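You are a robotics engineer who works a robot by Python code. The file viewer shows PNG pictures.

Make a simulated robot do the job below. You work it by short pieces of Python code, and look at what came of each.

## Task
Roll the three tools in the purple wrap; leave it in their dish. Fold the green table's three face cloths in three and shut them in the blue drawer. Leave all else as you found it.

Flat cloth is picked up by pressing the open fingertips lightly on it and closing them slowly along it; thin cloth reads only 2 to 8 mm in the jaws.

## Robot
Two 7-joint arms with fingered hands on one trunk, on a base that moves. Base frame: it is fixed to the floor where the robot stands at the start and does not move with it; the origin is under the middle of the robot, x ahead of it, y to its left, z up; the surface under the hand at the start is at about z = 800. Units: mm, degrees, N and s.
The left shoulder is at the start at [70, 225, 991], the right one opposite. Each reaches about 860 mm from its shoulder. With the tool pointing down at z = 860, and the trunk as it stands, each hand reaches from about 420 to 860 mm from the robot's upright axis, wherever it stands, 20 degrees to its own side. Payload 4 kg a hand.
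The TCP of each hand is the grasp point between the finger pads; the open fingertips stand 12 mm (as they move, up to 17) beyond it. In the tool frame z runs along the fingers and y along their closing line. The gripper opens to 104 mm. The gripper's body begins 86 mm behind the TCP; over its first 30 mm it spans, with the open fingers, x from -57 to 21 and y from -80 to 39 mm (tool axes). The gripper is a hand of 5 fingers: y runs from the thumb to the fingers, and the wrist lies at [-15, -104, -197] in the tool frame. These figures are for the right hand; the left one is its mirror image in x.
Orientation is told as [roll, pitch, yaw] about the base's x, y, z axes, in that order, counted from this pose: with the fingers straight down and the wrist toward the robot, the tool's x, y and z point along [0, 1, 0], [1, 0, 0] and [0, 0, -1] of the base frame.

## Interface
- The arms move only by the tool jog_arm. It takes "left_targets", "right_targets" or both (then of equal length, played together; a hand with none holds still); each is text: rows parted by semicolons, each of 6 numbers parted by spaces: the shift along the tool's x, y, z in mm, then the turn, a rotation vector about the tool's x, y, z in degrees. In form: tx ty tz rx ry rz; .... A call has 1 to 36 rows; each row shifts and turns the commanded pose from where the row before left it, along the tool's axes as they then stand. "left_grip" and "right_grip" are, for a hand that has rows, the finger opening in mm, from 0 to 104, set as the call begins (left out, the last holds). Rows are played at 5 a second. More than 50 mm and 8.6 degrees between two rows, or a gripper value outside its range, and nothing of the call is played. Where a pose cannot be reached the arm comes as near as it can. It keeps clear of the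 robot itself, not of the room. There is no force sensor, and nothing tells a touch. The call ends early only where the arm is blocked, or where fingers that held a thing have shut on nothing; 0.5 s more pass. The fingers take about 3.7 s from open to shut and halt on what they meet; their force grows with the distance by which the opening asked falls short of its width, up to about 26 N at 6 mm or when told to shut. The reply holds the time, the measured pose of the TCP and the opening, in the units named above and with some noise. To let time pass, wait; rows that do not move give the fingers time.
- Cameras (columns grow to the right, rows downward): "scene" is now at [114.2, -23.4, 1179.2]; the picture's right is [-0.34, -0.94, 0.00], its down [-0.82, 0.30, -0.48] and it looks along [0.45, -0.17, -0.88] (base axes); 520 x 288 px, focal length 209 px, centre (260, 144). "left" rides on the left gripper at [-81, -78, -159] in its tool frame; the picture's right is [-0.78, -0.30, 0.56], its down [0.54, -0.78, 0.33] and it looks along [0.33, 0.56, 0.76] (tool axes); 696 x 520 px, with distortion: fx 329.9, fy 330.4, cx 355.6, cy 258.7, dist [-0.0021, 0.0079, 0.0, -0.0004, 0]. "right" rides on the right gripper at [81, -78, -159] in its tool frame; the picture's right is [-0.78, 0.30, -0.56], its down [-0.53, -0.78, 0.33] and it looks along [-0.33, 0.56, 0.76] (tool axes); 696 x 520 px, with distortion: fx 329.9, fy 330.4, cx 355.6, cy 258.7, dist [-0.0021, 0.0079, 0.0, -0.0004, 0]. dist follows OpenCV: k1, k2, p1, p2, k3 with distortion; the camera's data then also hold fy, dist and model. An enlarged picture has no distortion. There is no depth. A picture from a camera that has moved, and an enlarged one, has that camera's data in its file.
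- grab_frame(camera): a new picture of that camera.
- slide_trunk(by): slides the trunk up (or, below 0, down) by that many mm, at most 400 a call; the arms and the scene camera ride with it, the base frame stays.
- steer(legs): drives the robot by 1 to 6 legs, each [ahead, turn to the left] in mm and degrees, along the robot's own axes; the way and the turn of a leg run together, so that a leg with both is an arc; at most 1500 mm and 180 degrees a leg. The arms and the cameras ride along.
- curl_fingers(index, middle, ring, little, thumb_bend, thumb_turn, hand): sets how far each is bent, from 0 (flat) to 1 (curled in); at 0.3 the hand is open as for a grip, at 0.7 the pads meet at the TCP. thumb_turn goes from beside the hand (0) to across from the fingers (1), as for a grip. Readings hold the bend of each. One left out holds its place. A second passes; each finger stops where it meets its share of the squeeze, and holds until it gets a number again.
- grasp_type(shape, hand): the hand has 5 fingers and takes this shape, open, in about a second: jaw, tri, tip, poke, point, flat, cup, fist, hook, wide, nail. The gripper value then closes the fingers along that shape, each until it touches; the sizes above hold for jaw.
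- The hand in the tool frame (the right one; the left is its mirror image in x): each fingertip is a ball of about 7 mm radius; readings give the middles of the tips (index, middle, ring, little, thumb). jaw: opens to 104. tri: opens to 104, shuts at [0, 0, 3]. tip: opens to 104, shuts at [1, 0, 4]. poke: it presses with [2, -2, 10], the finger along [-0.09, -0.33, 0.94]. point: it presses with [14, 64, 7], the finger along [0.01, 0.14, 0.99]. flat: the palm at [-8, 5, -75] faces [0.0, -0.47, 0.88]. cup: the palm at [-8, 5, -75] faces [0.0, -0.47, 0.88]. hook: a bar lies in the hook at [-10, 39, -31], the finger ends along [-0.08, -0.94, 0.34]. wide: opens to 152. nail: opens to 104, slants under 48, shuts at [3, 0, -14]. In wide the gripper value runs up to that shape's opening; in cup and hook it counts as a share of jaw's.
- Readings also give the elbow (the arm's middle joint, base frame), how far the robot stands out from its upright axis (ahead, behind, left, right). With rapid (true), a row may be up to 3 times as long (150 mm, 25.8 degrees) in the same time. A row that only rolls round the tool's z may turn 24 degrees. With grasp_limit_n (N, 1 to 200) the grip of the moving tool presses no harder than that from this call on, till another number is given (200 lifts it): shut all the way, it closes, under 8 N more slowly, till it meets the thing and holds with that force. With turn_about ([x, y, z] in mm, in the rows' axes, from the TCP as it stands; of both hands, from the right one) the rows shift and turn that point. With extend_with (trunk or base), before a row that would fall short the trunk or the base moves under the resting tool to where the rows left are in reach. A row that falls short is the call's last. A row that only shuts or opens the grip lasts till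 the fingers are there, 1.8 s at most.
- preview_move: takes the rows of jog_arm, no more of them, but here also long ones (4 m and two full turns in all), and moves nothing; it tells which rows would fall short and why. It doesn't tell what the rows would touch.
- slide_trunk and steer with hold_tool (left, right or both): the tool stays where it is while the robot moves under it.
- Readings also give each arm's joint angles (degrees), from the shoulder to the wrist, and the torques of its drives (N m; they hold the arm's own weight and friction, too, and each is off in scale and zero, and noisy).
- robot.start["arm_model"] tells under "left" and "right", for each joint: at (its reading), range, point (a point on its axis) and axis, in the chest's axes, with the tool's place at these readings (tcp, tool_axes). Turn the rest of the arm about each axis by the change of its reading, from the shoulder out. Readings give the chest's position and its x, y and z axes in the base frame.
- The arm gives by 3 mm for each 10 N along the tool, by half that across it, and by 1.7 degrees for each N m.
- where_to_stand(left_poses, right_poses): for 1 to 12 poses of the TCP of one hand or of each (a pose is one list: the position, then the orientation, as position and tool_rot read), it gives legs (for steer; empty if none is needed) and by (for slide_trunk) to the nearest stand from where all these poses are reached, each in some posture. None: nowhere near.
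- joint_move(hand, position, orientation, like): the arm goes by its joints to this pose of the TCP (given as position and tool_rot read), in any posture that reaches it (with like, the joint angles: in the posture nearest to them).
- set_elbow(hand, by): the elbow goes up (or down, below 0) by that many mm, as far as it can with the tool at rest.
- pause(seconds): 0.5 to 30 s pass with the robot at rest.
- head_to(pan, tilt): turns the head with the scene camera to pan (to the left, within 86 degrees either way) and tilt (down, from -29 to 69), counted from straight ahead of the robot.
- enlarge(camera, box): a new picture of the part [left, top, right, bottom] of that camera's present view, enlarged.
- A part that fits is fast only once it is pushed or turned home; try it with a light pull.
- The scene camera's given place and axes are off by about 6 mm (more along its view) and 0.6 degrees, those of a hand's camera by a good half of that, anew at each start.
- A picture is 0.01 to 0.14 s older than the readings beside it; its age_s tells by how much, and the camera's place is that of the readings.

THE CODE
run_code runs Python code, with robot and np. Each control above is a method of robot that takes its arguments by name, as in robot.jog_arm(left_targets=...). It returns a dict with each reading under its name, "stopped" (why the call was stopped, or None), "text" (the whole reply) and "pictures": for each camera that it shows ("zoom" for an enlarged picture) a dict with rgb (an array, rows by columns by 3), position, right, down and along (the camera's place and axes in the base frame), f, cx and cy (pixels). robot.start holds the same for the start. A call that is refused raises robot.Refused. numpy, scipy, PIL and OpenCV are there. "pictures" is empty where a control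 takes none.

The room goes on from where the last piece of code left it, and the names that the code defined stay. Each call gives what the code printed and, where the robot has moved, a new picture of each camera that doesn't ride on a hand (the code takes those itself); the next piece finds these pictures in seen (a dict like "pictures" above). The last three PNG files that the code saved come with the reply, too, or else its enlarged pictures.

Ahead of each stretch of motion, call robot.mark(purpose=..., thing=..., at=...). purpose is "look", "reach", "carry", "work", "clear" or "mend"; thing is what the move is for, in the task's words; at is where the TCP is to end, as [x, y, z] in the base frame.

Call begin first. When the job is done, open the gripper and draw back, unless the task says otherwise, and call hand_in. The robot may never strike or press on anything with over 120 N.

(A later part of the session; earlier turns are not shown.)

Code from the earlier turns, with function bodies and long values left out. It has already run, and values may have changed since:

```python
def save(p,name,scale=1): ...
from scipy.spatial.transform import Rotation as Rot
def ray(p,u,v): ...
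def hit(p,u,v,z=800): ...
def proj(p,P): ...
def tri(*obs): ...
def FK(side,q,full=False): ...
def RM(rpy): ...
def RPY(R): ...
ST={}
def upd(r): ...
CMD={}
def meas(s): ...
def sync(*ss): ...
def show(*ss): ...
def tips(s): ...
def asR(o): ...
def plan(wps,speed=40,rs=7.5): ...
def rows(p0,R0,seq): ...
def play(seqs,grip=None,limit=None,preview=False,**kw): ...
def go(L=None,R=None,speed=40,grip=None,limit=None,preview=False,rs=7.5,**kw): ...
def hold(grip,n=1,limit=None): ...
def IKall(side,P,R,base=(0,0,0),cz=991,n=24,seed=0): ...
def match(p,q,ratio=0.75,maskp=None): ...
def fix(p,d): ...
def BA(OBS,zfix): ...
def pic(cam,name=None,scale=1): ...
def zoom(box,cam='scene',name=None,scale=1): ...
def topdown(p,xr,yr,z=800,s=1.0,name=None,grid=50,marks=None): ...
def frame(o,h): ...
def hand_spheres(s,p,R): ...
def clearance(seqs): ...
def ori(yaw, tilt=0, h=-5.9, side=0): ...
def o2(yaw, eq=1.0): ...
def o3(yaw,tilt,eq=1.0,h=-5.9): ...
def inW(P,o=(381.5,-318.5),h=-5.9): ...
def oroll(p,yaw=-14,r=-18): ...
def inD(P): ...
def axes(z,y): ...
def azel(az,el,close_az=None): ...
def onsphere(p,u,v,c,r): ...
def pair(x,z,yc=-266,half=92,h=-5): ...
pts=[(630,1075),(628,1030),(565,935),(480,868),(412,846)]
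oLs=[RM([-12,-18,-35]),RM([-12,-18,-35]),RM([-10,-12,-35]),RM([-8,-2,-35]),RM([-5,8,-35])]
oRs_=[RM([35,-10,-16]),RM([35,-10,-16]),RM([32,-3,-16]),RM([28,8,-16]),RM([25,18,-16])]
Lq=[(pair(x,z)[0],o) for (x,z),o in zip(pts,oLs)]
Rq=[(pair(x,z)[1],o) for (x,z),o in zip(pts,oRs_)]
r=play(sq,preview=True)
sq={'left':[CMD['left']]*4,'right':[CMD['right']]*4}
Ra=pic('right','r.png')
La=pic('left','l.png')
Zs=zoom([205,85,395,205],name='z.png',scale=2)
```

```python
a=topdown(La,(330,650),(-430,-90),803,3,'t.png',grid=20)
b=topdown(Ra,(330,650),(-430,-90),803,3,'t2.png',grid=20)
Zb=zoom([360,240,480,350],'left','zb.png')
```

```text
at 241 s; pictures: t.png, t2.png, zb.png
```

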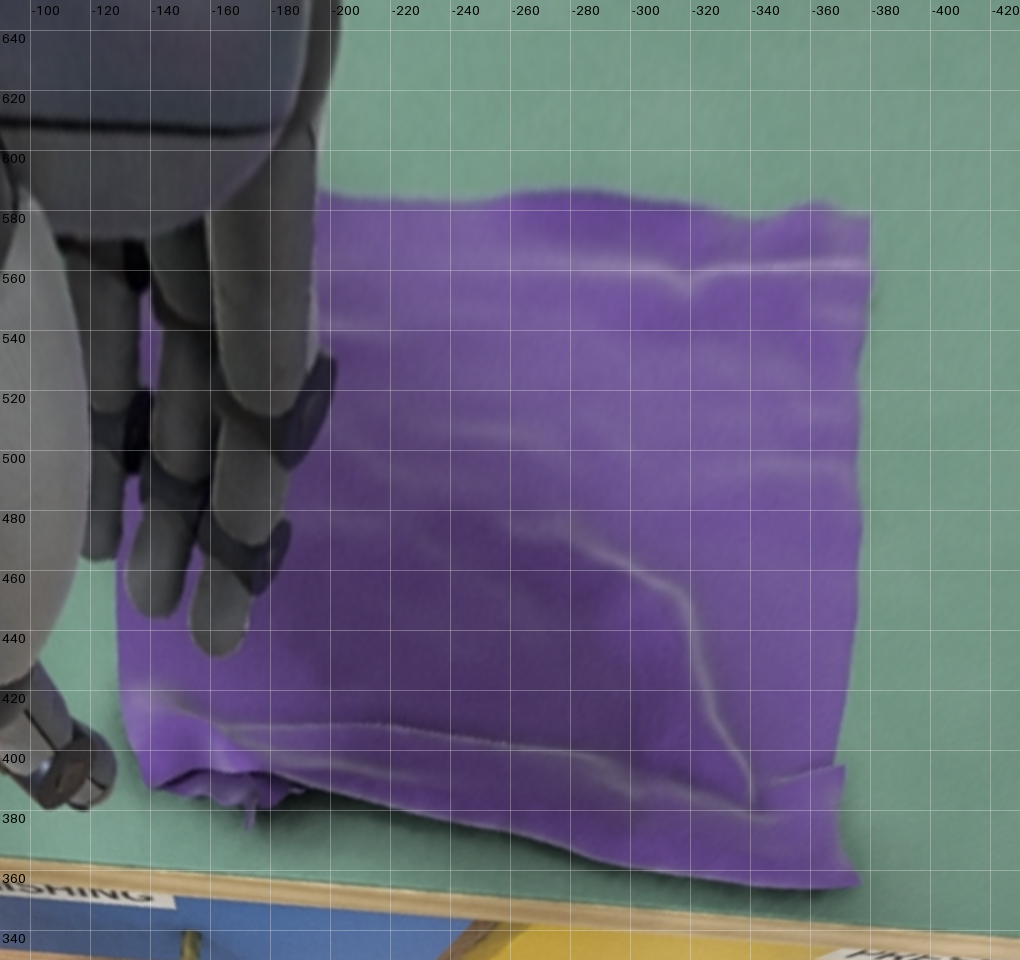

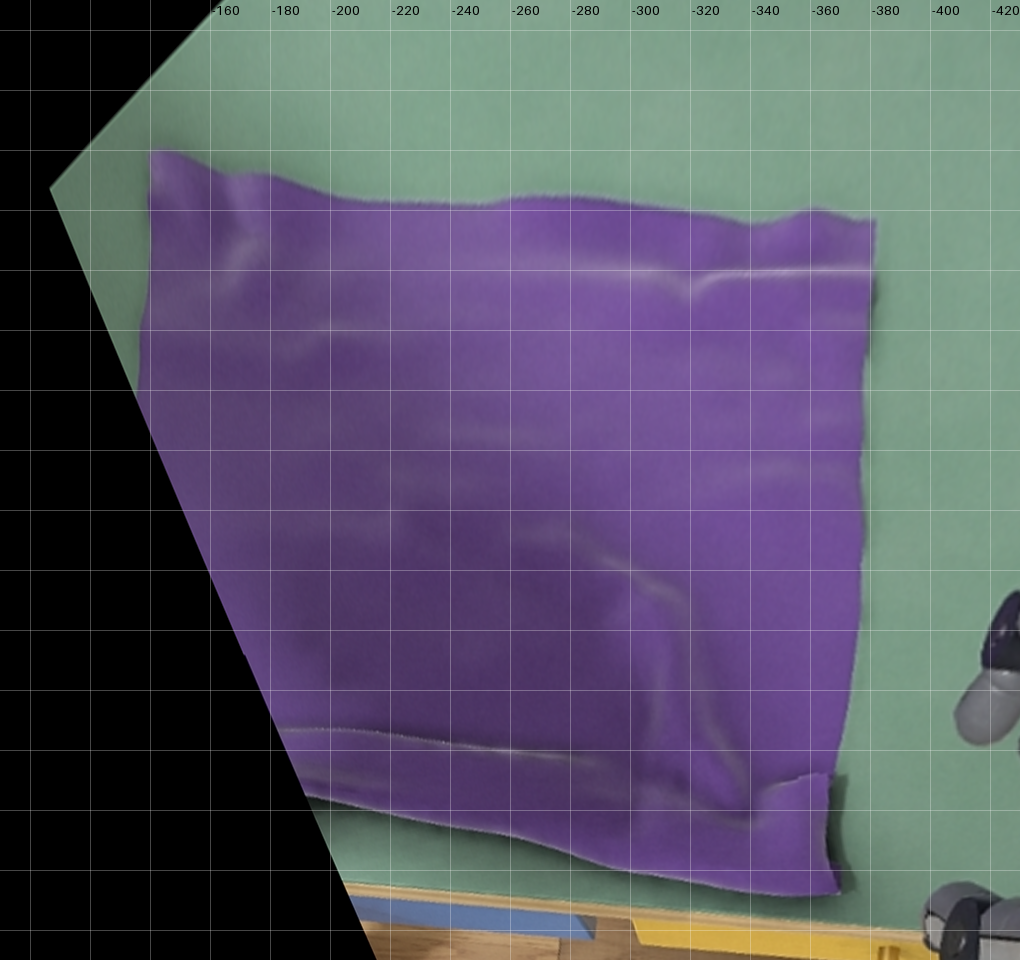

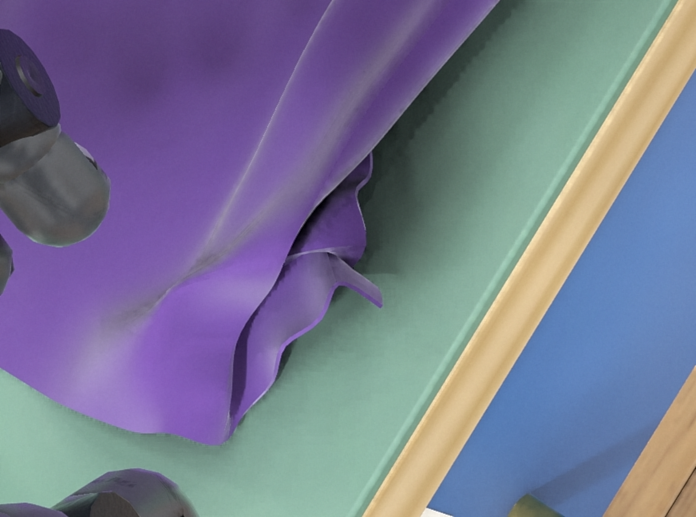

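```python
robot.mark(purpose='reach',thing='red and wooden tools',at=[505,-10,817])
go(L=[([440,-60,885],RM([0,0,-30])),([490,20,875],RM([0,0,-28]))],speed=35,grip={'left':60})
show('left')
La=pic('left','l.png')
topdown(La,(380,600),(-120,180),818,3.5,'t.png',grid=20,marks=tips('left'))
Zs=zoom([140,125,260,200],name='z.png',scale=2)
```

```text
left pos [490.4  19.4 873.6] rot [-0.1, 0.3, -28.0] err [ 0.4 -0.6 -1.4] w 59.9 elbow [391.0, 381.0, 1155.0] q [97.5, 59.3, -113.1, 130.5, 44.8, -61.8, 77.3]
t 243.0 stopped None
at 243 s; pictures: scene, l.png, t.png, z.png
```

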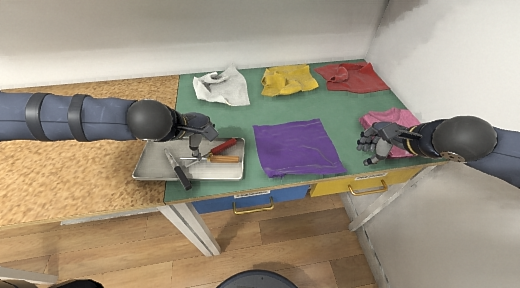

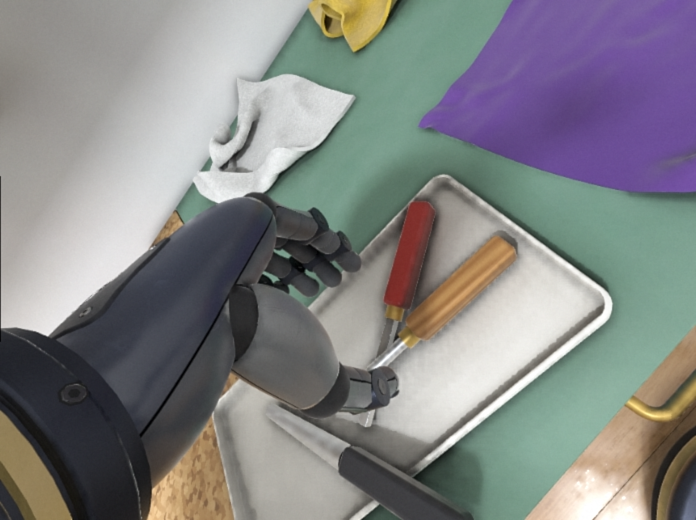

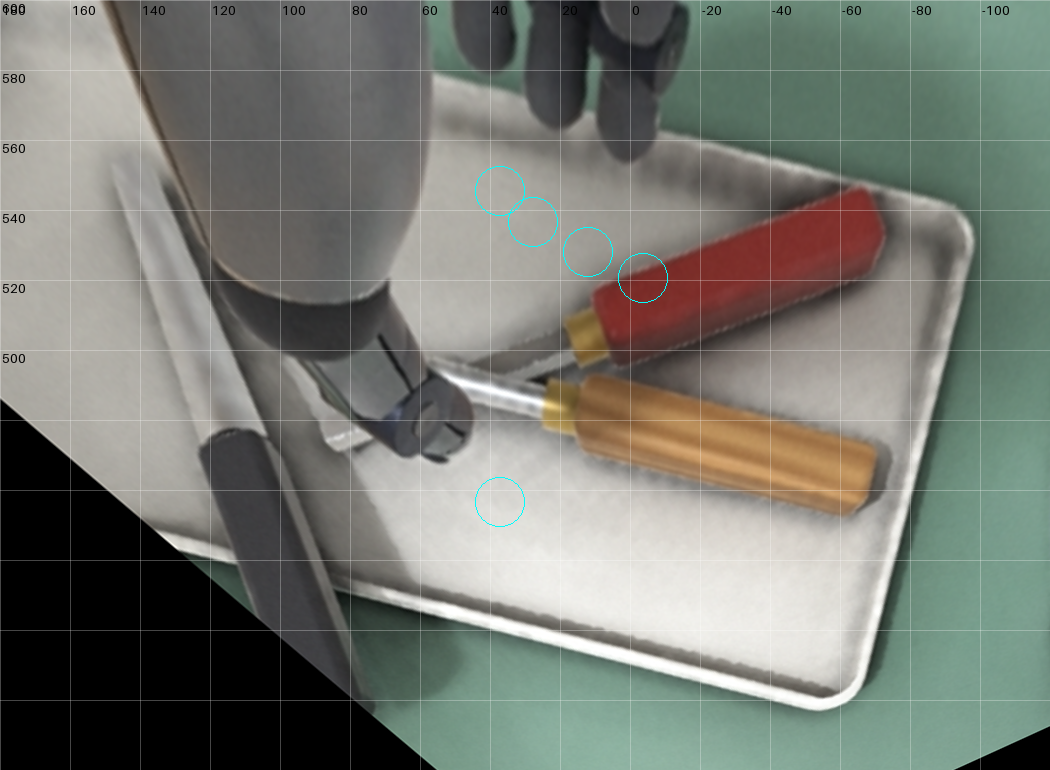

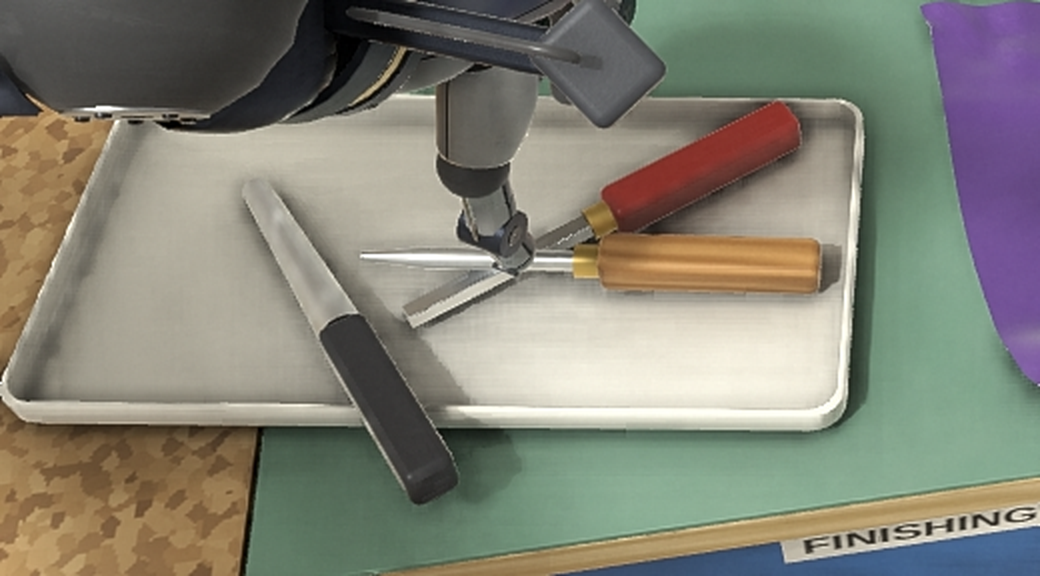

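```python
G=np.array([497,-15,817.5])
go(L=[(G+[0,3,30],RM([0,0,-9])),(G,RM([0,0,-8]))],speed=[16,7],rs=6,grip={'left':78})
show('left')
La=pic('left','l0.png')
play({'left':[CMD['left']]*10},grip={'left':24},limit=14)
show('left'); print(ST['left_fingertips'])
La=pic('left','l.png')
Zs=zoom([140,125,260,200],name='z.png',scale=2)
```

```text
left pos [497.9 -15.7 816.6] rot [0.0, 0.1, -8.1] err [ 0.9 -0.7 -0.9] w 78.5 elbow [435.0, 302.0, 1123.0] q [88.3, 43.8, -113.3, 122.7, 37.1, -76.2, 104.6]
t 244.9 stopped None
left pos [497.7 -15.8 816.5] rot [0.0, 0.1, -8.1] err [ 0.7 -0.8 -1. ] w 28.6 elbow [435.0, 302.0, 1123.0] q [88.3, 43.8, -113.3, 122.7, 37.0, -76.2, 104.6]
t 251.8 stopped None
[[-6.7, 20.8, 4.2], [12.1, 20.4, 3.8], [28.5, 20.2, 0.0], [41.9, 17.5, -11.3], [0.1, -24.7, 3.1]]
at 252 s; pictures: scene, l0.png, l.png, z.png
```

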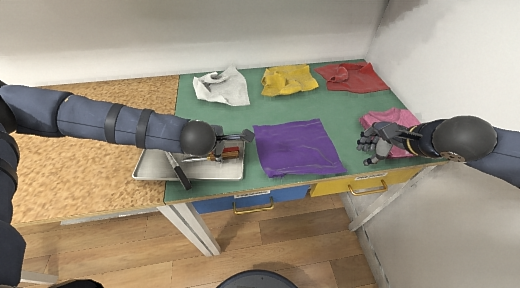

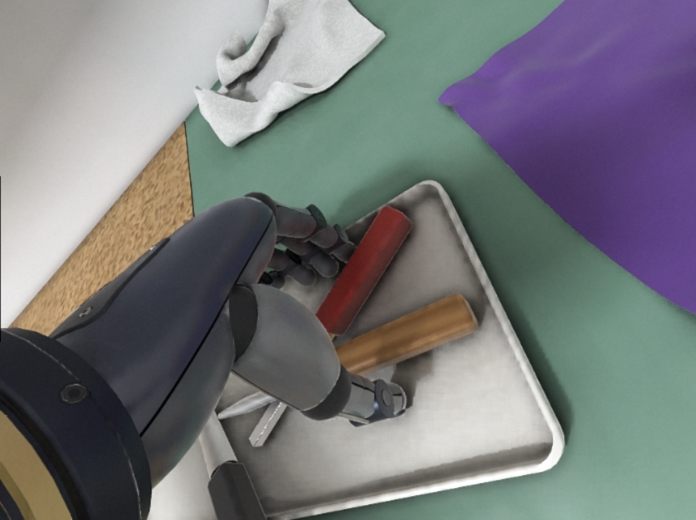

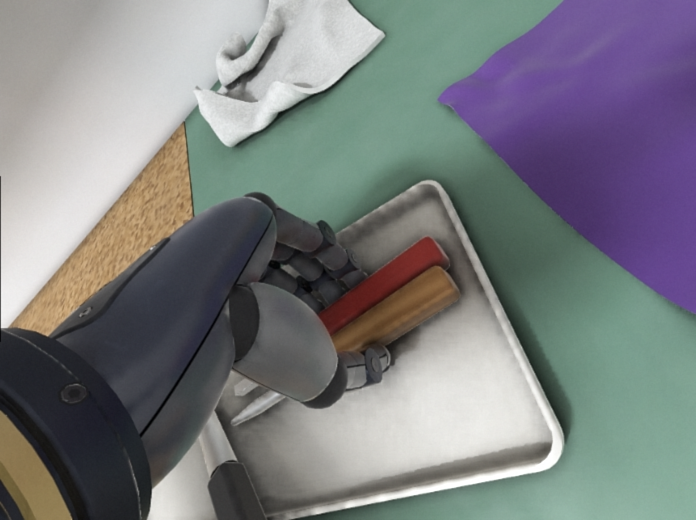

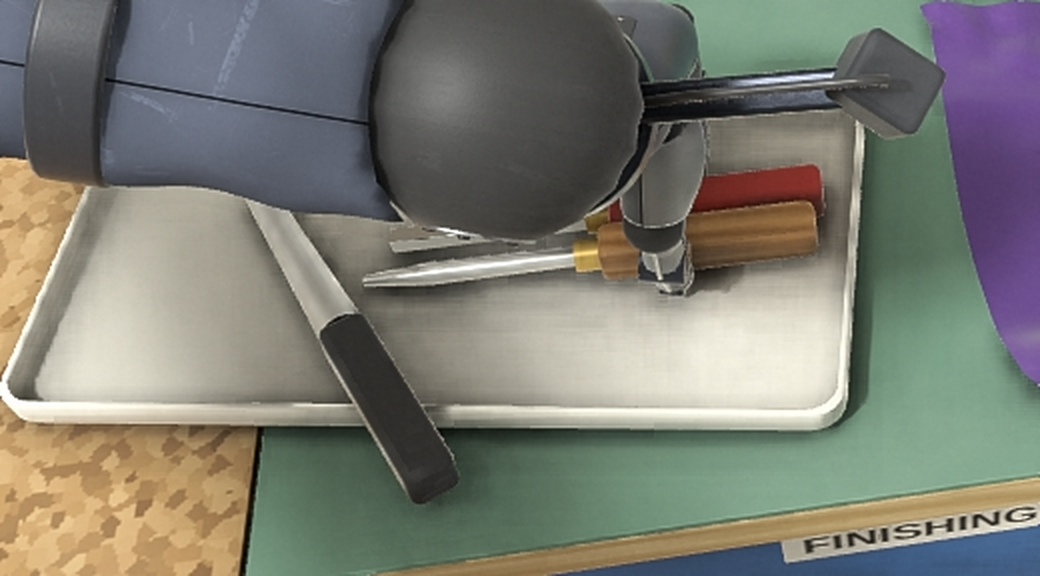

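```python
W2=frame((584,-259),-3)
robot.mark(purpose='carry',thing='red and wooden tools',at=list(W2(-136.3,-33,817)))
Lq=[(G+[0,0,35],RM([0,0,-8])),([470,-160,865],RM([0,0,-5])),(W2(-136.3,-30,845),RM([0,0,-3])),(W2(-136.3,-33,817),RM([0,0,-3]))]
Rq=[([375,-450,920],RM([5,0,-32])),([420,-520,950],RM([0,0,-55])),([435,-535,955],RM([0,0,-62])),([435,-535,955],RM([0,0,-62]))]
sq=plan({'left':Lq,'right':Rq},[25,35,30,8]); print(clearance(sq))
r=play(sq,preview=True)
if 'every row is in reach' in r['text']:
    play(sq); show()
    La=pic('left','l.png')
    Zs=zoom([235,105,375,195],name='z.png',scale=2)
```

```text
[211, 215, 220, 216, 195, 168, 144, 125, 109, 94, 81, 81, 84, 89, 95]
15 rows: every row is in reach
left fingertips at the last pose, as now bent (base frame): [[467.0, -293.0, 812.0], [467.0, -274.0, 812.0], [468.0, -258.0, 816.0], [466.0, -244.0, 828.0], [422.0, -284.0, 813.0]]
right fingertips at the last pose, as now bent (base frame): [[450.0, -552.0, 951.0], [435.0, -559.0, 951.0], [421.0, -568.0, 955.0], [407.0, -576.0, 967.0], [423.0, -515.0, 952.0]]
left pos [ 447.1 -285.5  815.7] rot [-0.1, -0.1, -3.0] err [ 0.9 -0.7 -1.3] w 29.3 elbow [411.0, 35.0, 1058.0] q [76.2, -4.2, -96.6, 80.9, 41.2, -91.8, 105.2]
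right pos [ 434.2 -534.6  955. ] rot [-0.1, 0.1, -62.2] err [-0.8  0.4  0. ] w 30.8 elbow [81.0, -554.0, 1129.0] q [86.8, 55.3, -83.2, 98.5, -128.0, 91.0, -96.2]
t 255.3 stopped None
at 255 s; pictures: scene, l.png, z.png
```

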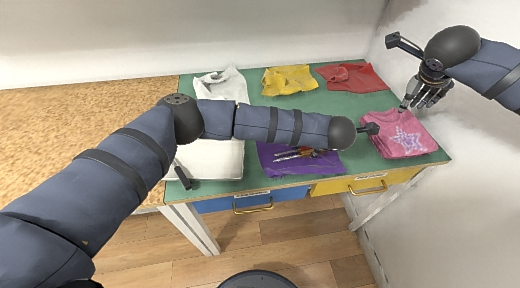

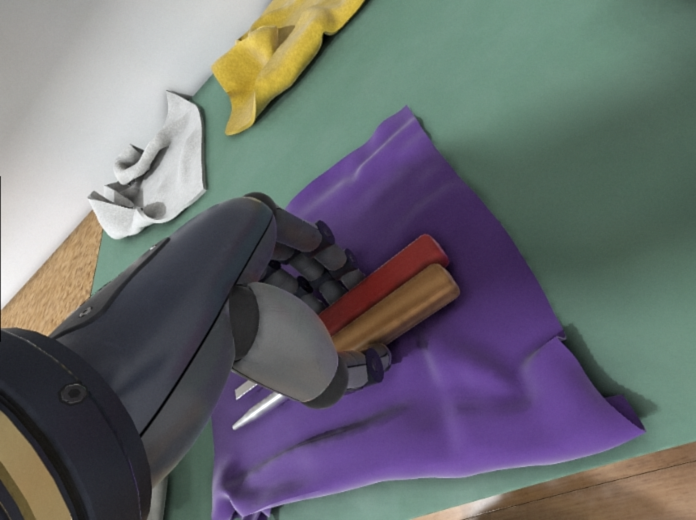

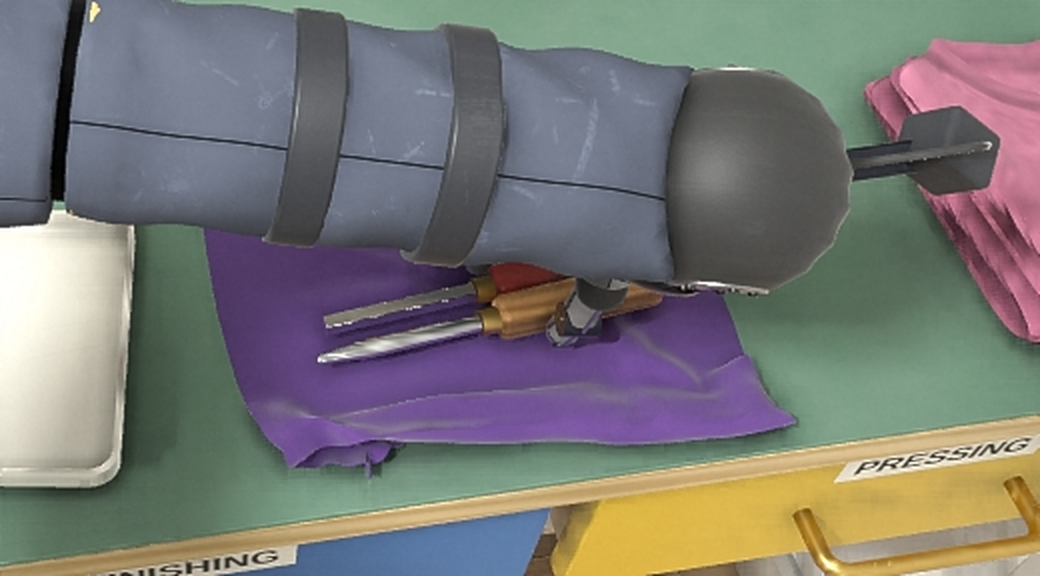

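```python
robot.mark(purpose='clear',thing='red and wooden tools',at=list(W2(-136.3,-33,850)))
hold({'left':42},3)
robot.mark(purpose='reach',thing='black tool',at=[445,102,835])
go(L=[(W2(-136.3,-33,850),RM([0,0,-3])),([445,-100,890],RM([0,0,-35])),([443,80,895],RM([0,0,-65])),([443,105,880],RM([0,0,-69]))],speed=[18,45,45,20])
show('left')
La=pic('left','l.png')
Zs=zoom([140,125,260,200],name='z.png',scale=2)
Zt=zoom([235,105,375,195]); topdown(Zt,(390,500),(-370,-150),817,5,'t.png',grid=20)
```

```text
left pos [443.6 105.  878.8] rot [-0.1, -0.1, -68.8] err [ 0.6  0.  -1.2] w 41.8 elbow [276.0, 478.0, 1130.0] q [79.7, 86.0, -93.0, 131.3, 83.5, -43.5, -4.5]
t 259.9 stopped None
at 260 s; pictures: scene, l.png, z.png, t.png
```

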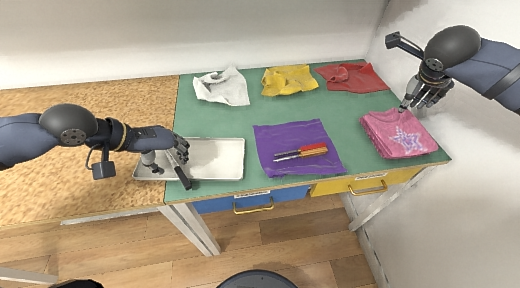

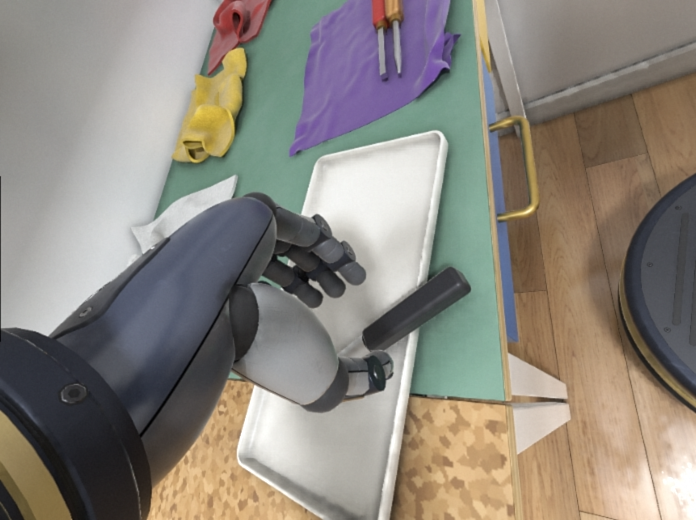

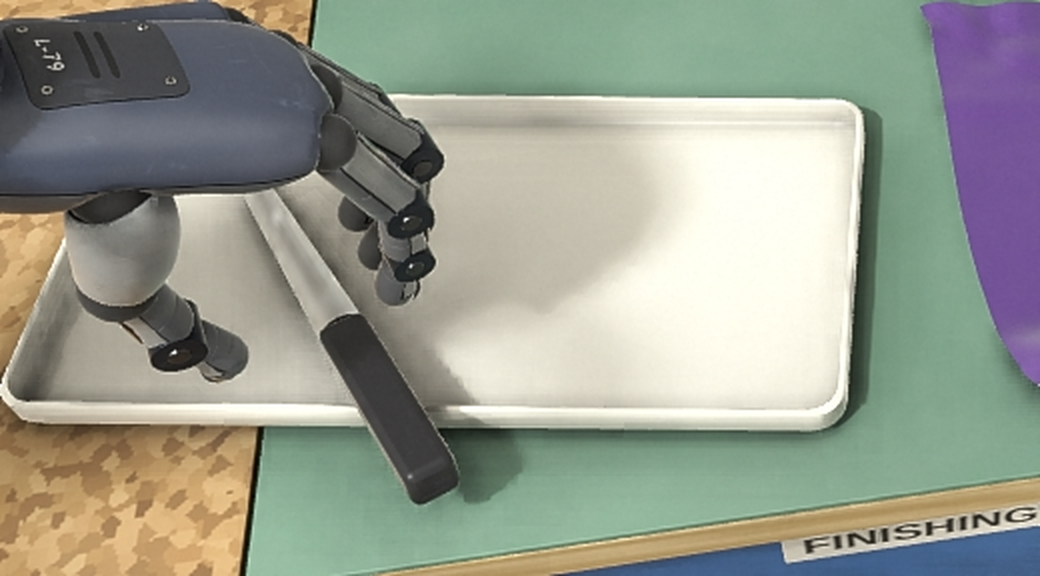

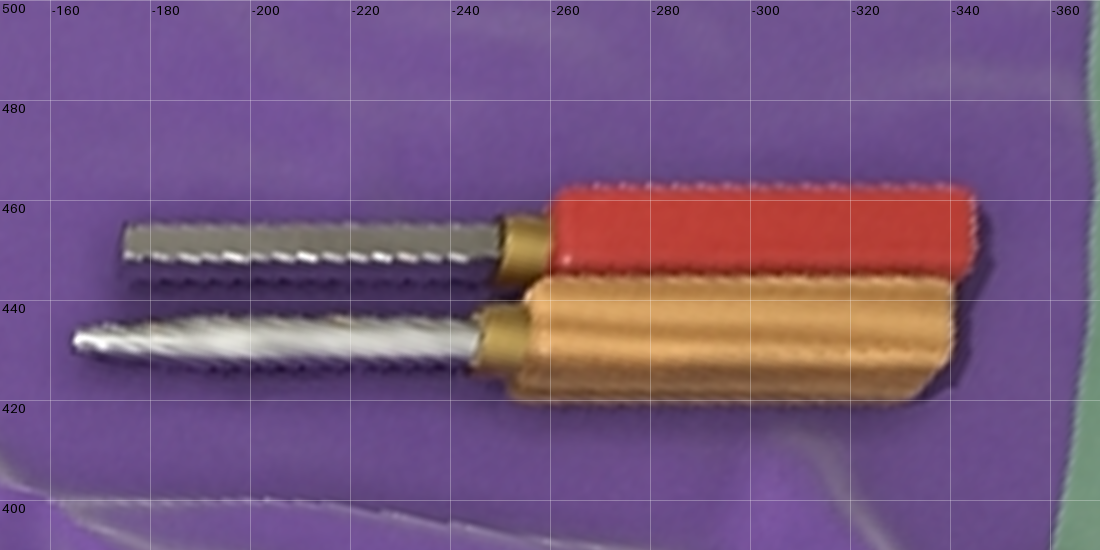

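```python
Zb=zoom([340,250,490,380],'left','zb.png')
Z2=zoom([160,145,210,198],name='z2.png',scale=2)
```

```text
at 260 s; pictures: zb.png, z2.png
```

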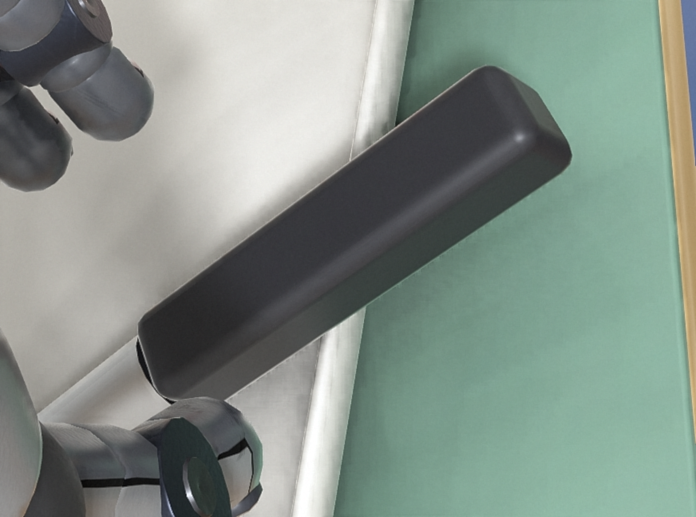

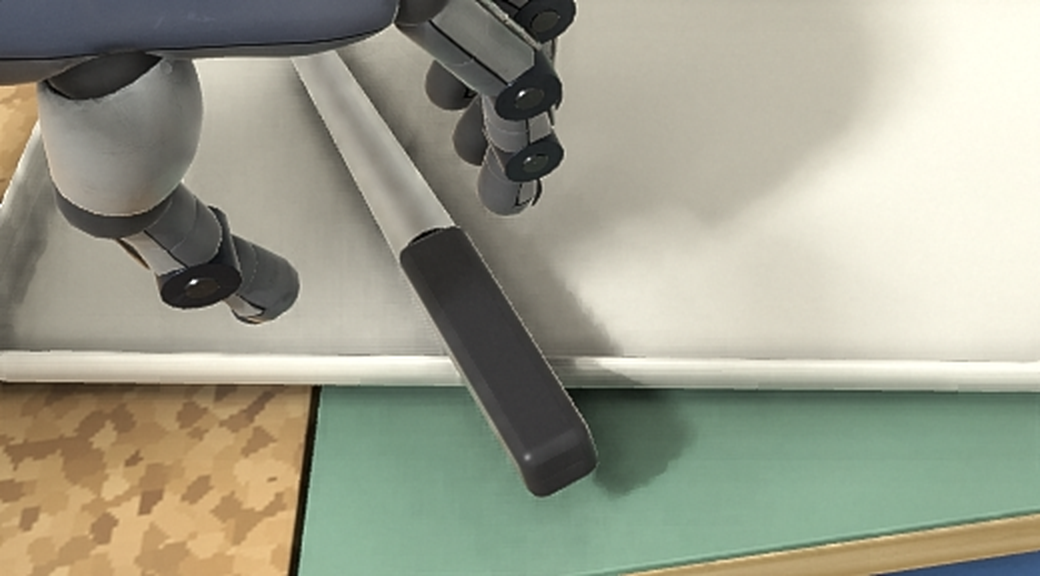

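```python
A1=tri((Zb,520,138),(Z2,527/2,457/2));A2=tri((Zb,487,70),(Z2,582/2,430/2));A3=tri((Zb,570,157),(Z2,540/2,496/2))
B1=tri((Zb,160,385),(Z2,412/2,248/2));B2=tri((Zb,142,322),(Z2,460/2,230/2))
print(A1,A2,A3,B1,B2,sep='\n')
a=(A1[0]+A2[0])/2;b=(B1[0]+B2[0])/2;d=b-a;print(d,np.linalg.norm(d),np.degrees(np.arctan2(d[1],d[0])),np.degrees(np.arcsin(d[2]/np.linalg.norm(d))))
```

```text
(array([395.9,  83.6, 838.8]), [0.7, 0.7])
(array([400.2,  70.8, 838. ]), [0.5, 0.5])
(array([391.8,  84. , 826.1]), [0.7, 0.7])
(array([470.4, 114. , 827.4]), [0.3, 0.3])
(array([474.1, 102.1, 826.7]), [0.8, 0.8])
[ 74.2  30.9 -11.4] 81.1553140589081 22.575987463093288 -8.039472605086948
at 260 s; pictures: none, as the robot has not moved
```

```python
oB=RM([0,0,-67.4])@Rot.from_euler('y',-8,degrees=True).as_matrix()
print(oB[:,0])
if oB[2,0]>0: oB=RM([0,0,-67.4])@Rot.from_euler('y',8,degrees=True).as_matrix()
print(oB[:,0])
G=np.array([458,102.2,826.5])
go(L=[(G+[0,0,22],oB),(G,oB)],speed=[14,6],grip={'left':28})
show('left')
play({'left':[CMD['left']]*4},grip={'left':8},limit=16)
show('left'); print(ST['left_fingertips'])
La=pic('left','l0.png')
assert ST['left_gripper_width']>9
robot.mark(purpose='carry',thing='black tool',at=[446,-274,834])
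go(L=[(G+[0,0,40],oB),([450,-80,890],RM([0,0,-30])),([446,-262,872],RM([0,0,-2])),([446,-274,852],RM([0,0,0]))],speed=[15,40,40,14])
show('left'); print(ST['left_fingertips'])
La=pic('left','l.png')
Zt=zoom([255,125,345,185],name='z.png',scale=2)
```

```text
[ 0.9  0.4 -0.1]
[ 0.9  0.4 -0.1]
left pos [458.8 101.6 827.5] rot [-8.0, 0.3, -67.4] err [ 0.8 -0.6  1. ] w 28.1 elbow [301.0, 463.0, 1116.0] q [73.8, 80.5, -95.5, 120.3, 92.7, -37.9, -12.9]
t 261.5 stopped None
left pos [458.9 101.5 826.5] rot [-8.0, 0.3, -67.5] err [ 0.9 -0.7  0. ] w 13.1 elbow [301.0, 463.0, 1116.0] q [73.7, 80.5, -95.6, 120.3, 92.7, -37.7, -13.0]
t 263.1 stopped None
[[-4.6, 13.7, 3.9], [12.4, 13.0, 2.8], [28.5, 11.4, 0.3], [42.6, 10.6, -12.5], [-1.2, -13.9, 2.9]]
left pos [ 447.4 -275.4  851.1] rot [-0.1, 0.2, -0.2] err [ 1.4 -1.4 -0.9] w 12.1 elbow [417.0, 42.0, 1068.0] q [77.9, -2.8, -92.3, 84.4, 42.8, -97.8, 105.6]
t 266.5 stopped None
[[-6.4, 13.5, 3.9], [11.4, 14.1, 2.8], [26.8, 11.2, 0.1], [42.6, 10.6, -12.5], [-1.2, -13.9, 2.9]]
at 267 s; pictures: scene, l0.png, l.png, z.png
```

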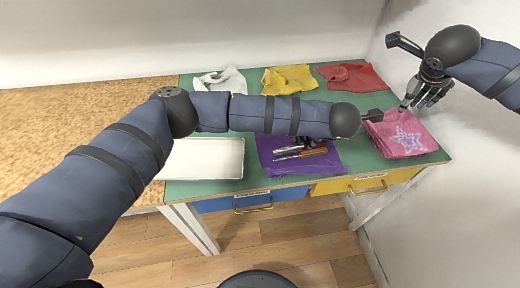

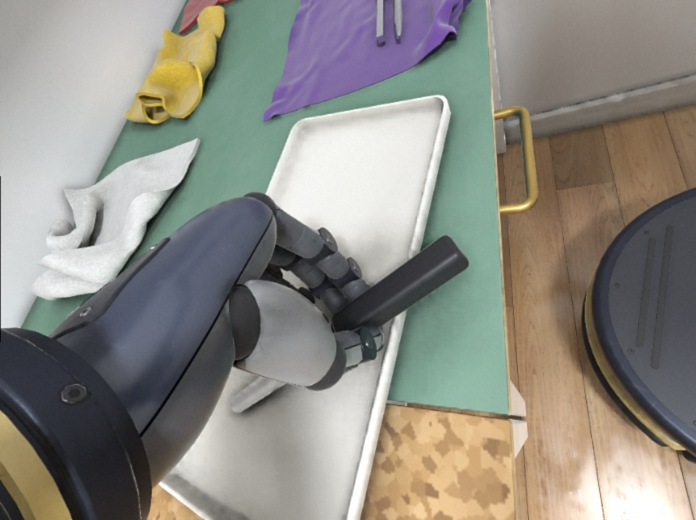

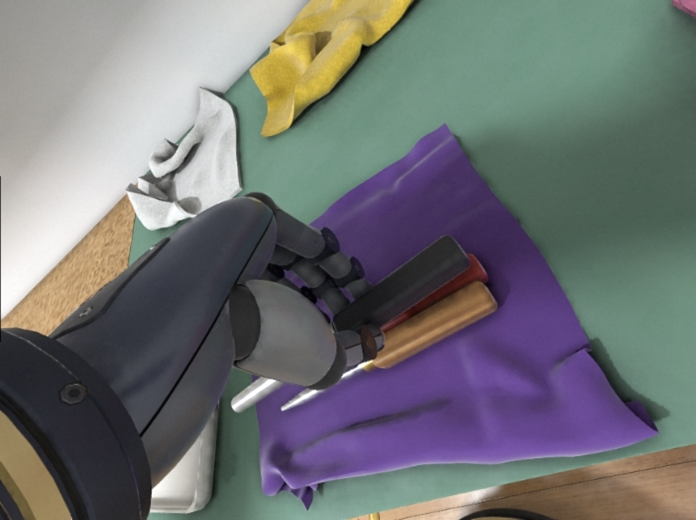

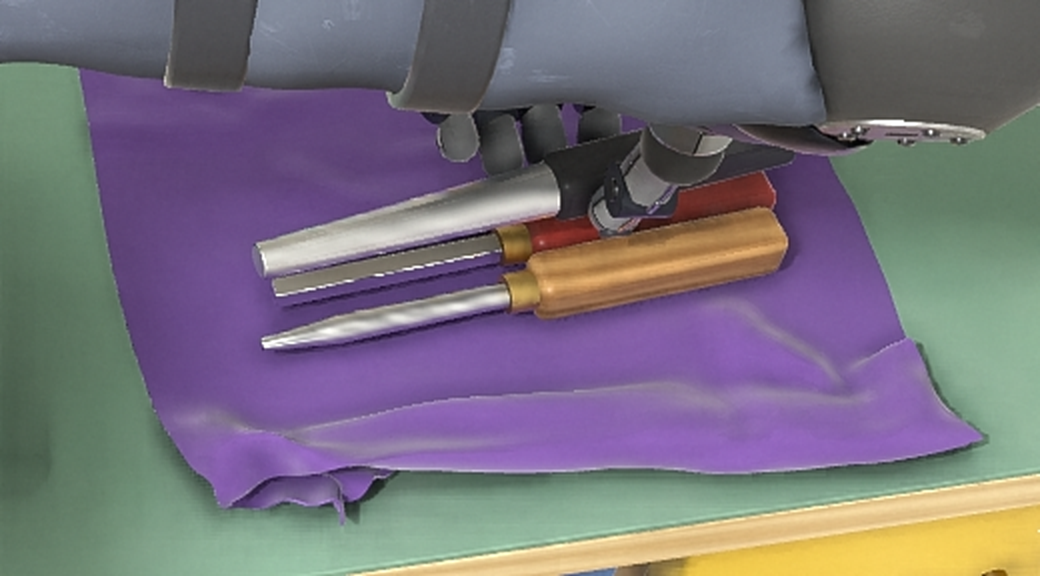

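```python
topdown(La,(400,490),(-370,-150),854.5,5,'t.png',grid=20,marks=tips('left'))
topdown(La,(400,490),(-370,-150),818,5,'t2.png',grid=20)
print('tip',tri((La,236,405),(Zt,260/2,260/2)),'junction',tri((La,333,322),(Zt,548/2,165/2)))
```

```text
tip (array([ 439.2, -164.6,  851.2]), [0.4, 0.4]) junction (array([ 451.2, -259.8,  854.4]), [0.1, 0.1])
at 267 s; pictures: t.png, t2.png
```

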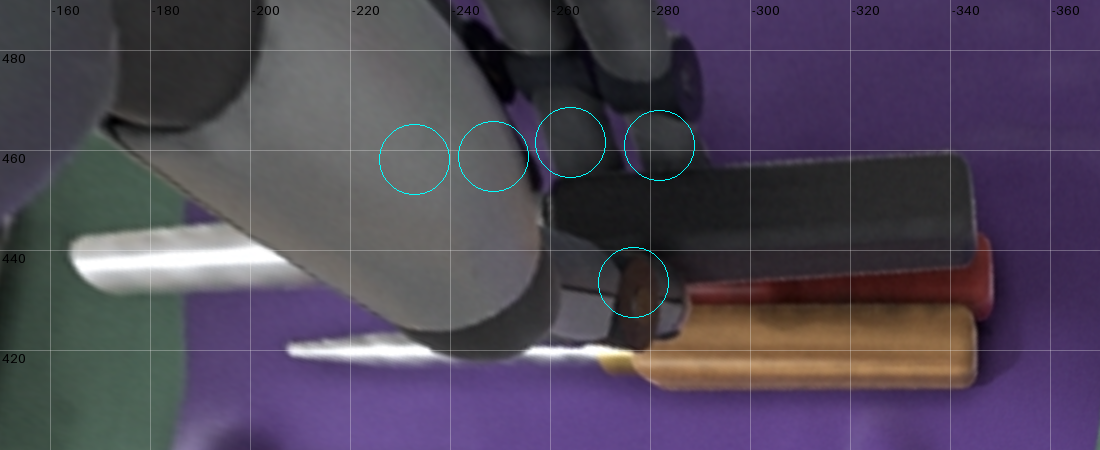

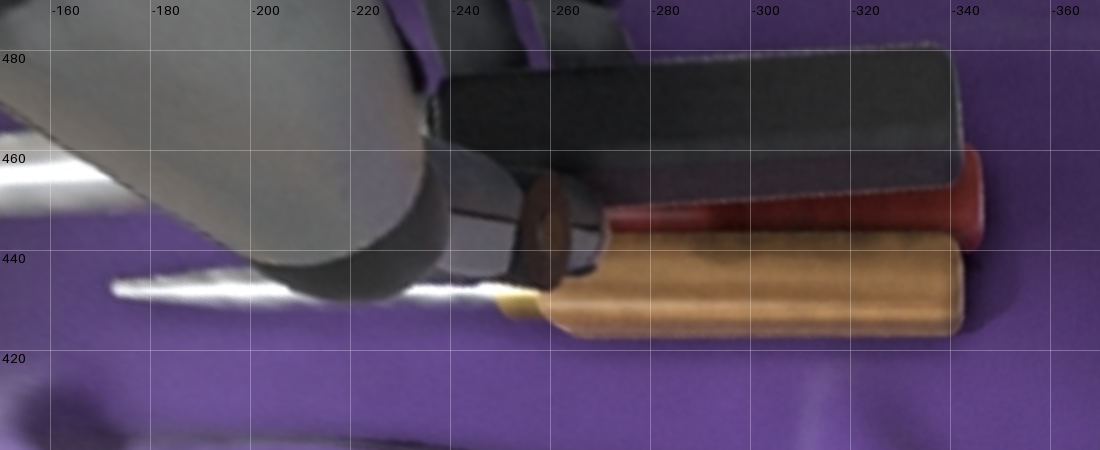

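```python
Pb=np.array([442,-274,833])
go(L=[(Pb+[0,0,6],[0,0,-3.2]),(Pb,[0,0,-3.2])],speed=[7,3])
show('left')
robot.mark(purpose='clear',thing='black tool',at=list(Pb+[0,0,32]))
hold({'left':34},3)
robot.mark(purpose='reach',thing='purple wrap, near edge',at=[388,-160,811])
Lp=[(Pb+[0,0,32],[0,0,-3.2]),([405,-190,872],[0,0,-50]),([390,-160,860],[0,0,-80]),([388,-160,842],[0,0,-80])]
Rp=[([432,-530,950],[0,0,-63]),([400,-450,910],[0,0,-78]),([368,-350,865],[0,0,-90]),([366,-338,842],[0,0,-93])]
sq=plan({'left':Lp,'right':Rp},[16,40,40,18]); print(clearance(sq))
r=play(sq,preview=True)
if 'every row is in reach' in r['text']:
    play(sq); show()
    La=pic('left','l.png'); Ra=pic('right','r.png')
    Zt=zoom([235,105,375,195],name='z.png',scale=2)
```

```text
left pos [ 443.4 -274.9  832.3] rot [-0.1, 0.2, -3.2] err [ 1.4 -0.9 -0.7] w 12.2 elbow [417.0, 46.0, 1058.0] q [76.3, -2.1, -93.9, 85.2, 41.0, -95.1, 104.5]
t 267.8 stopped None
[80, 69, 74, 79, 88, 98, 108, 115, 115, 107, 88, 66, 51, 43]
14 rows: every row is in reach
left fingertips at the last pose, as now bent (base frame): [[387.0, -185.0, 837.0], [404.0, -182.0, 837.0], [421.0, -180.0, 841.0], [436.0, -180.0, 853.0], [384.0, -135.0, 838.0]]
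right fingertips at the last pose, as now bent (base frame): [[370.0, -360.0, 838.0], [353.0, -360.0, 838.0], [337.0, -360.0, 842.0], [321.0, -360.0, 854.0], [367.0, -315.0, 839.0]]
left pos [ 389.3 -160.4  840.6] rot [-0.1, 0.1, -80.0] err [ 1.3 -0.4 -1.4] w 32.9 elbow [449.0, 243.0, 1099.0] q [82.9, 33.2, -101.3, 117.5, 56.8, -47.2, 35.5]
right pos [ 365.9 -338.3  841.6] rot [0.2, -0.3, -93.2] err [-0.1 -0.3 -0.4] w 30.8 elbow [204.0, -480.0, 1148.0] q [93.4, 30.0, -112.5, 111.6, -110.2, 103.8, -23.4]
t 272.8 stopped None
at 273 s; pictures: scene, l.png, r.png, z.png
```

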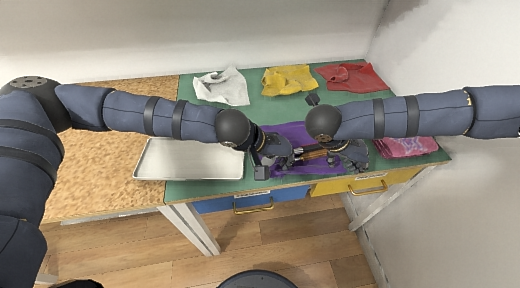

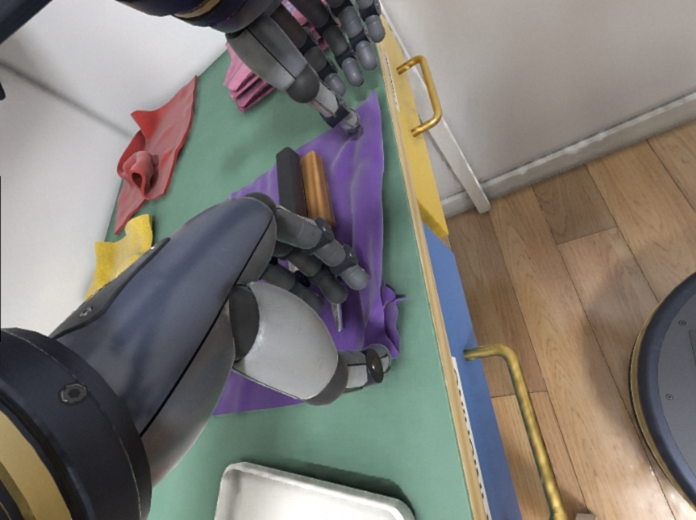

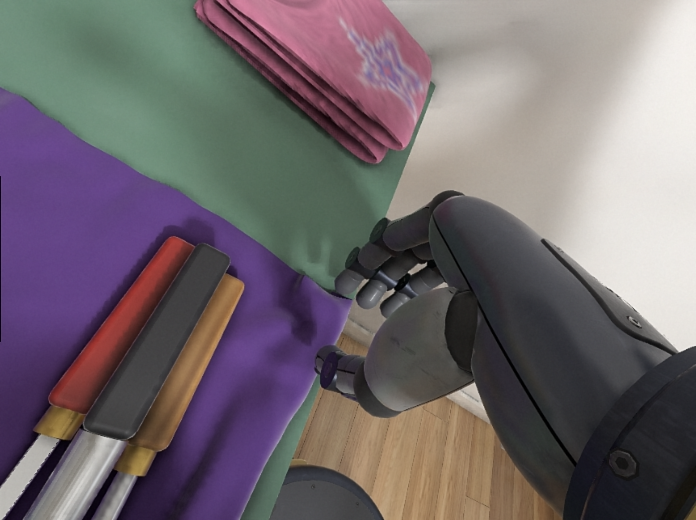

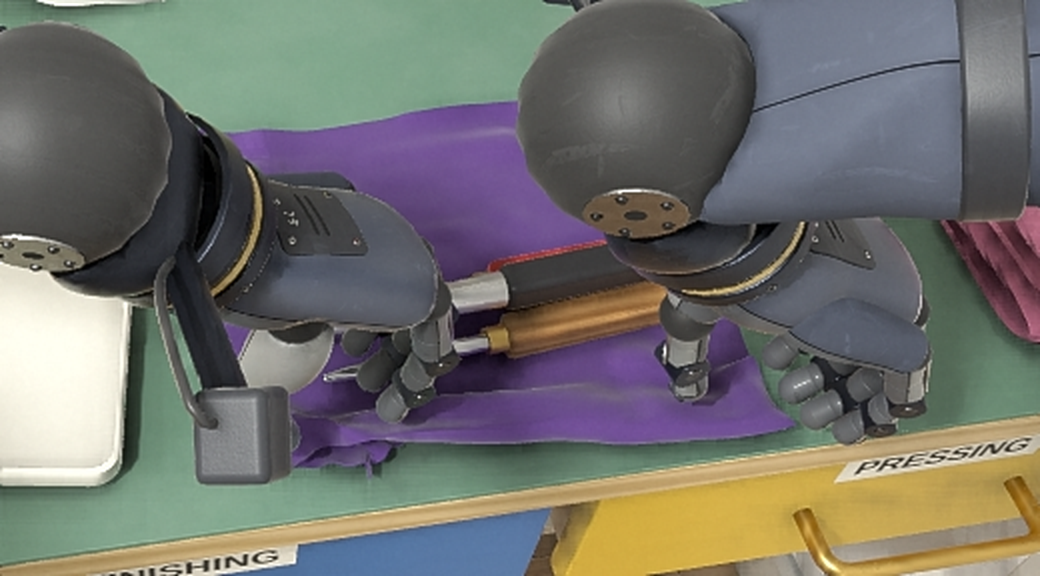

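```python
oL=o2(-50,0.6); oR=o2(-93,0.7)
gl=np.array([384,-158,812]); gr=np.array([369,-345,811.2])
go(L=[(gl+[0,0,12],oL),(gl,oL)],R=[(gr+[0,0,12],oR),(gr,oR)],speed=[6,4],rs=6,grip={'left':36,'right':42})
show(); print(tips('left')); print(tips('right'))
Zc=zoom([270,225,430,405],'right','zc0.png')
sq={'left':[(gl,oL)]*10,'right':[(gr+[0.5*min(k,6)/6,12*min(k,6)/6,0],oR) for k in range(1,11)]}
play(sq,grip={'left':0,'right':0},limit=14)
show(); print(ST['left_fingertips'],ST['right_fingertips'])
Zb=zoom([300,260,440,390],'left','zb.png')
Zt=zoom([235,125,375,195],name='z.png',scale=2)
```

```text
left pos [ 385.  -159.2  812.8] rot [-0.2, -0.8, -50.1] err [ 1.  -1.2  0.8] w 34.4 elbow [440.0, 221.0, 1042.0] q [71.5, 28.5, -97.3, 121.6, 31.8, -70.6, 72.4]
right pos [ 368.7 -345.   812.5] rot [0.2, -0.6, -93.1] err [-0.3  0.   1.3] w 42.7 elbow [210.0, -474.0, 1145.0] q [92.8, 28.4, -117.7, 108.8, -111.9, 98.8, -22.7]
t 275.1 stopped None
[[ 397.2 -182.3  809.4]
 [ 409.1 -171.8  809.1]
 [ 422.9 -161.3  812.9]
 [ 435.3 -152.   826.4]
 [ 367.8 -140.   809.1]]
[[ 373.4 -373.2  808.8]
 [ 356.4 -372.8  809.6]
 [ 340.2 -372.3  813. ]
 [ 324.1 -373.4  824.1]
 [ 370.4 -316.   809.3]]
left pos [ 384.8 -160.5  813.5] rot [-0.2, -1.1, -50.2] err [ 0.8 -2.5  1.5] w 0.0 elbow [440.0, 220.1, 1042.0] q [71.5, 28.4, -97.3, 121.6, 31.6, -70.5, 72.5]
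right pos [ 369.5 -331.2  813.1] rot [0.2, -0.4, -93.1] err [0.  1.8 1.9] w 0.0 elbow [217.0, -466.0, 1143.0] q [92.4, 26.7, -116.9, 108.7, -111.0, 99.5, -21.4]
t 277.6 stopped None
[[-5.5, 12.0, 4.5], [12.1, 2.7, 4.8], [28.0, 0.5, 0.1], [43.3, 1.8, -12.4], [-1.1, -2.5, 2.7]] [[6.8, 2.0, 3.8], [-11.3, -0.2, 4.4], [-27.5, 0.4, 0.7], [-42.9, 0.6, -11.9], [0.1, -11.1, 4.0]]
at 278 s; pictures: scene, zc0.png, zb.png, z.png
```

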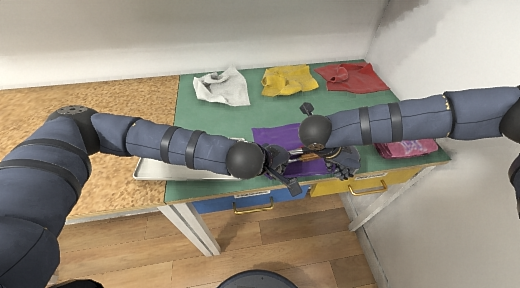

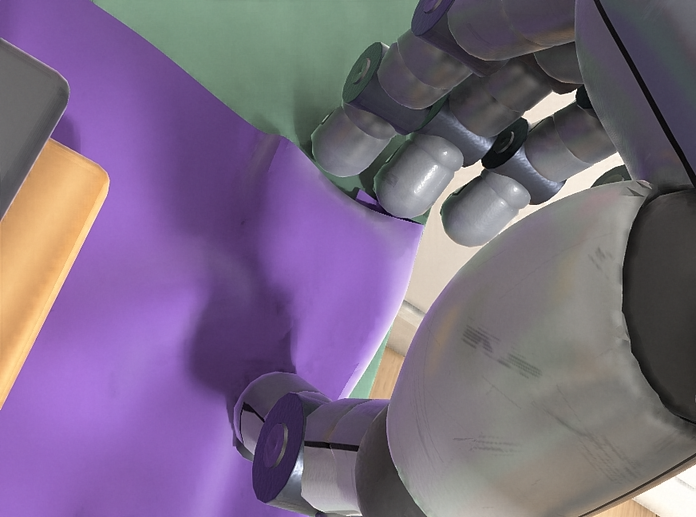

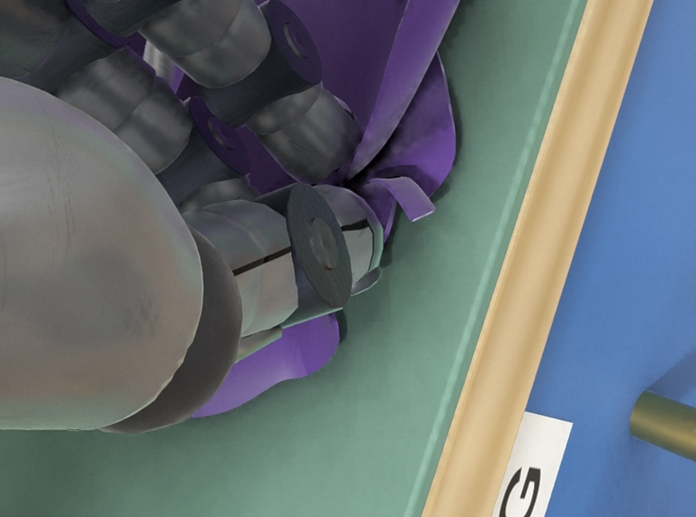

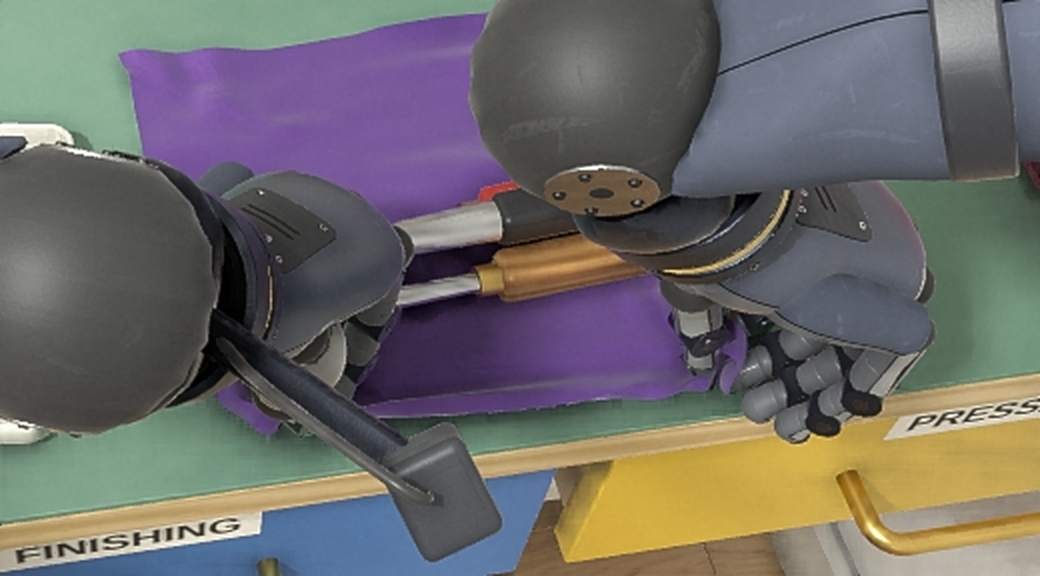

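```python
robot.mark(purpose='work',thing='purple wrap, near edge over the tools',at=[470,-162,845])
go(L=[([383,-162,825],oL),([385,-162,840],oL)],R=[([368,-331,825],oR),([370,-331,842],oR)],speed=7)
show()
La=pic('left','l.png'); Ra=pic('right','r.png')
Zt=zoom([235,115,375,195],name='z.png',scale=2)
```

```text
left pos [ 386.2 -163.2  838.9] rot [-0.2, -0.7, -50.2] err [ 1.2 -1.2 -1.1] w 0.0 elbow [446.0, 216.0, 1059.0] q [75.0, 28.1, -95.7, 122.9, 36.3, -72.4, 72.2]
right pos [ 369.7 -331.2  841.8] rot [0.1, -0.7, -93.1] err [-0.3 -0.2 -0.2] w 0.0 elbow [213.0, -469.0, 1159.0] q [95.4, 27.5, -115.0, 110.6, -108.1, 102.2, -22.2]
t 279.1 stopped None
at 280 s; pictures: scene, l.png, r.png, z.png
```

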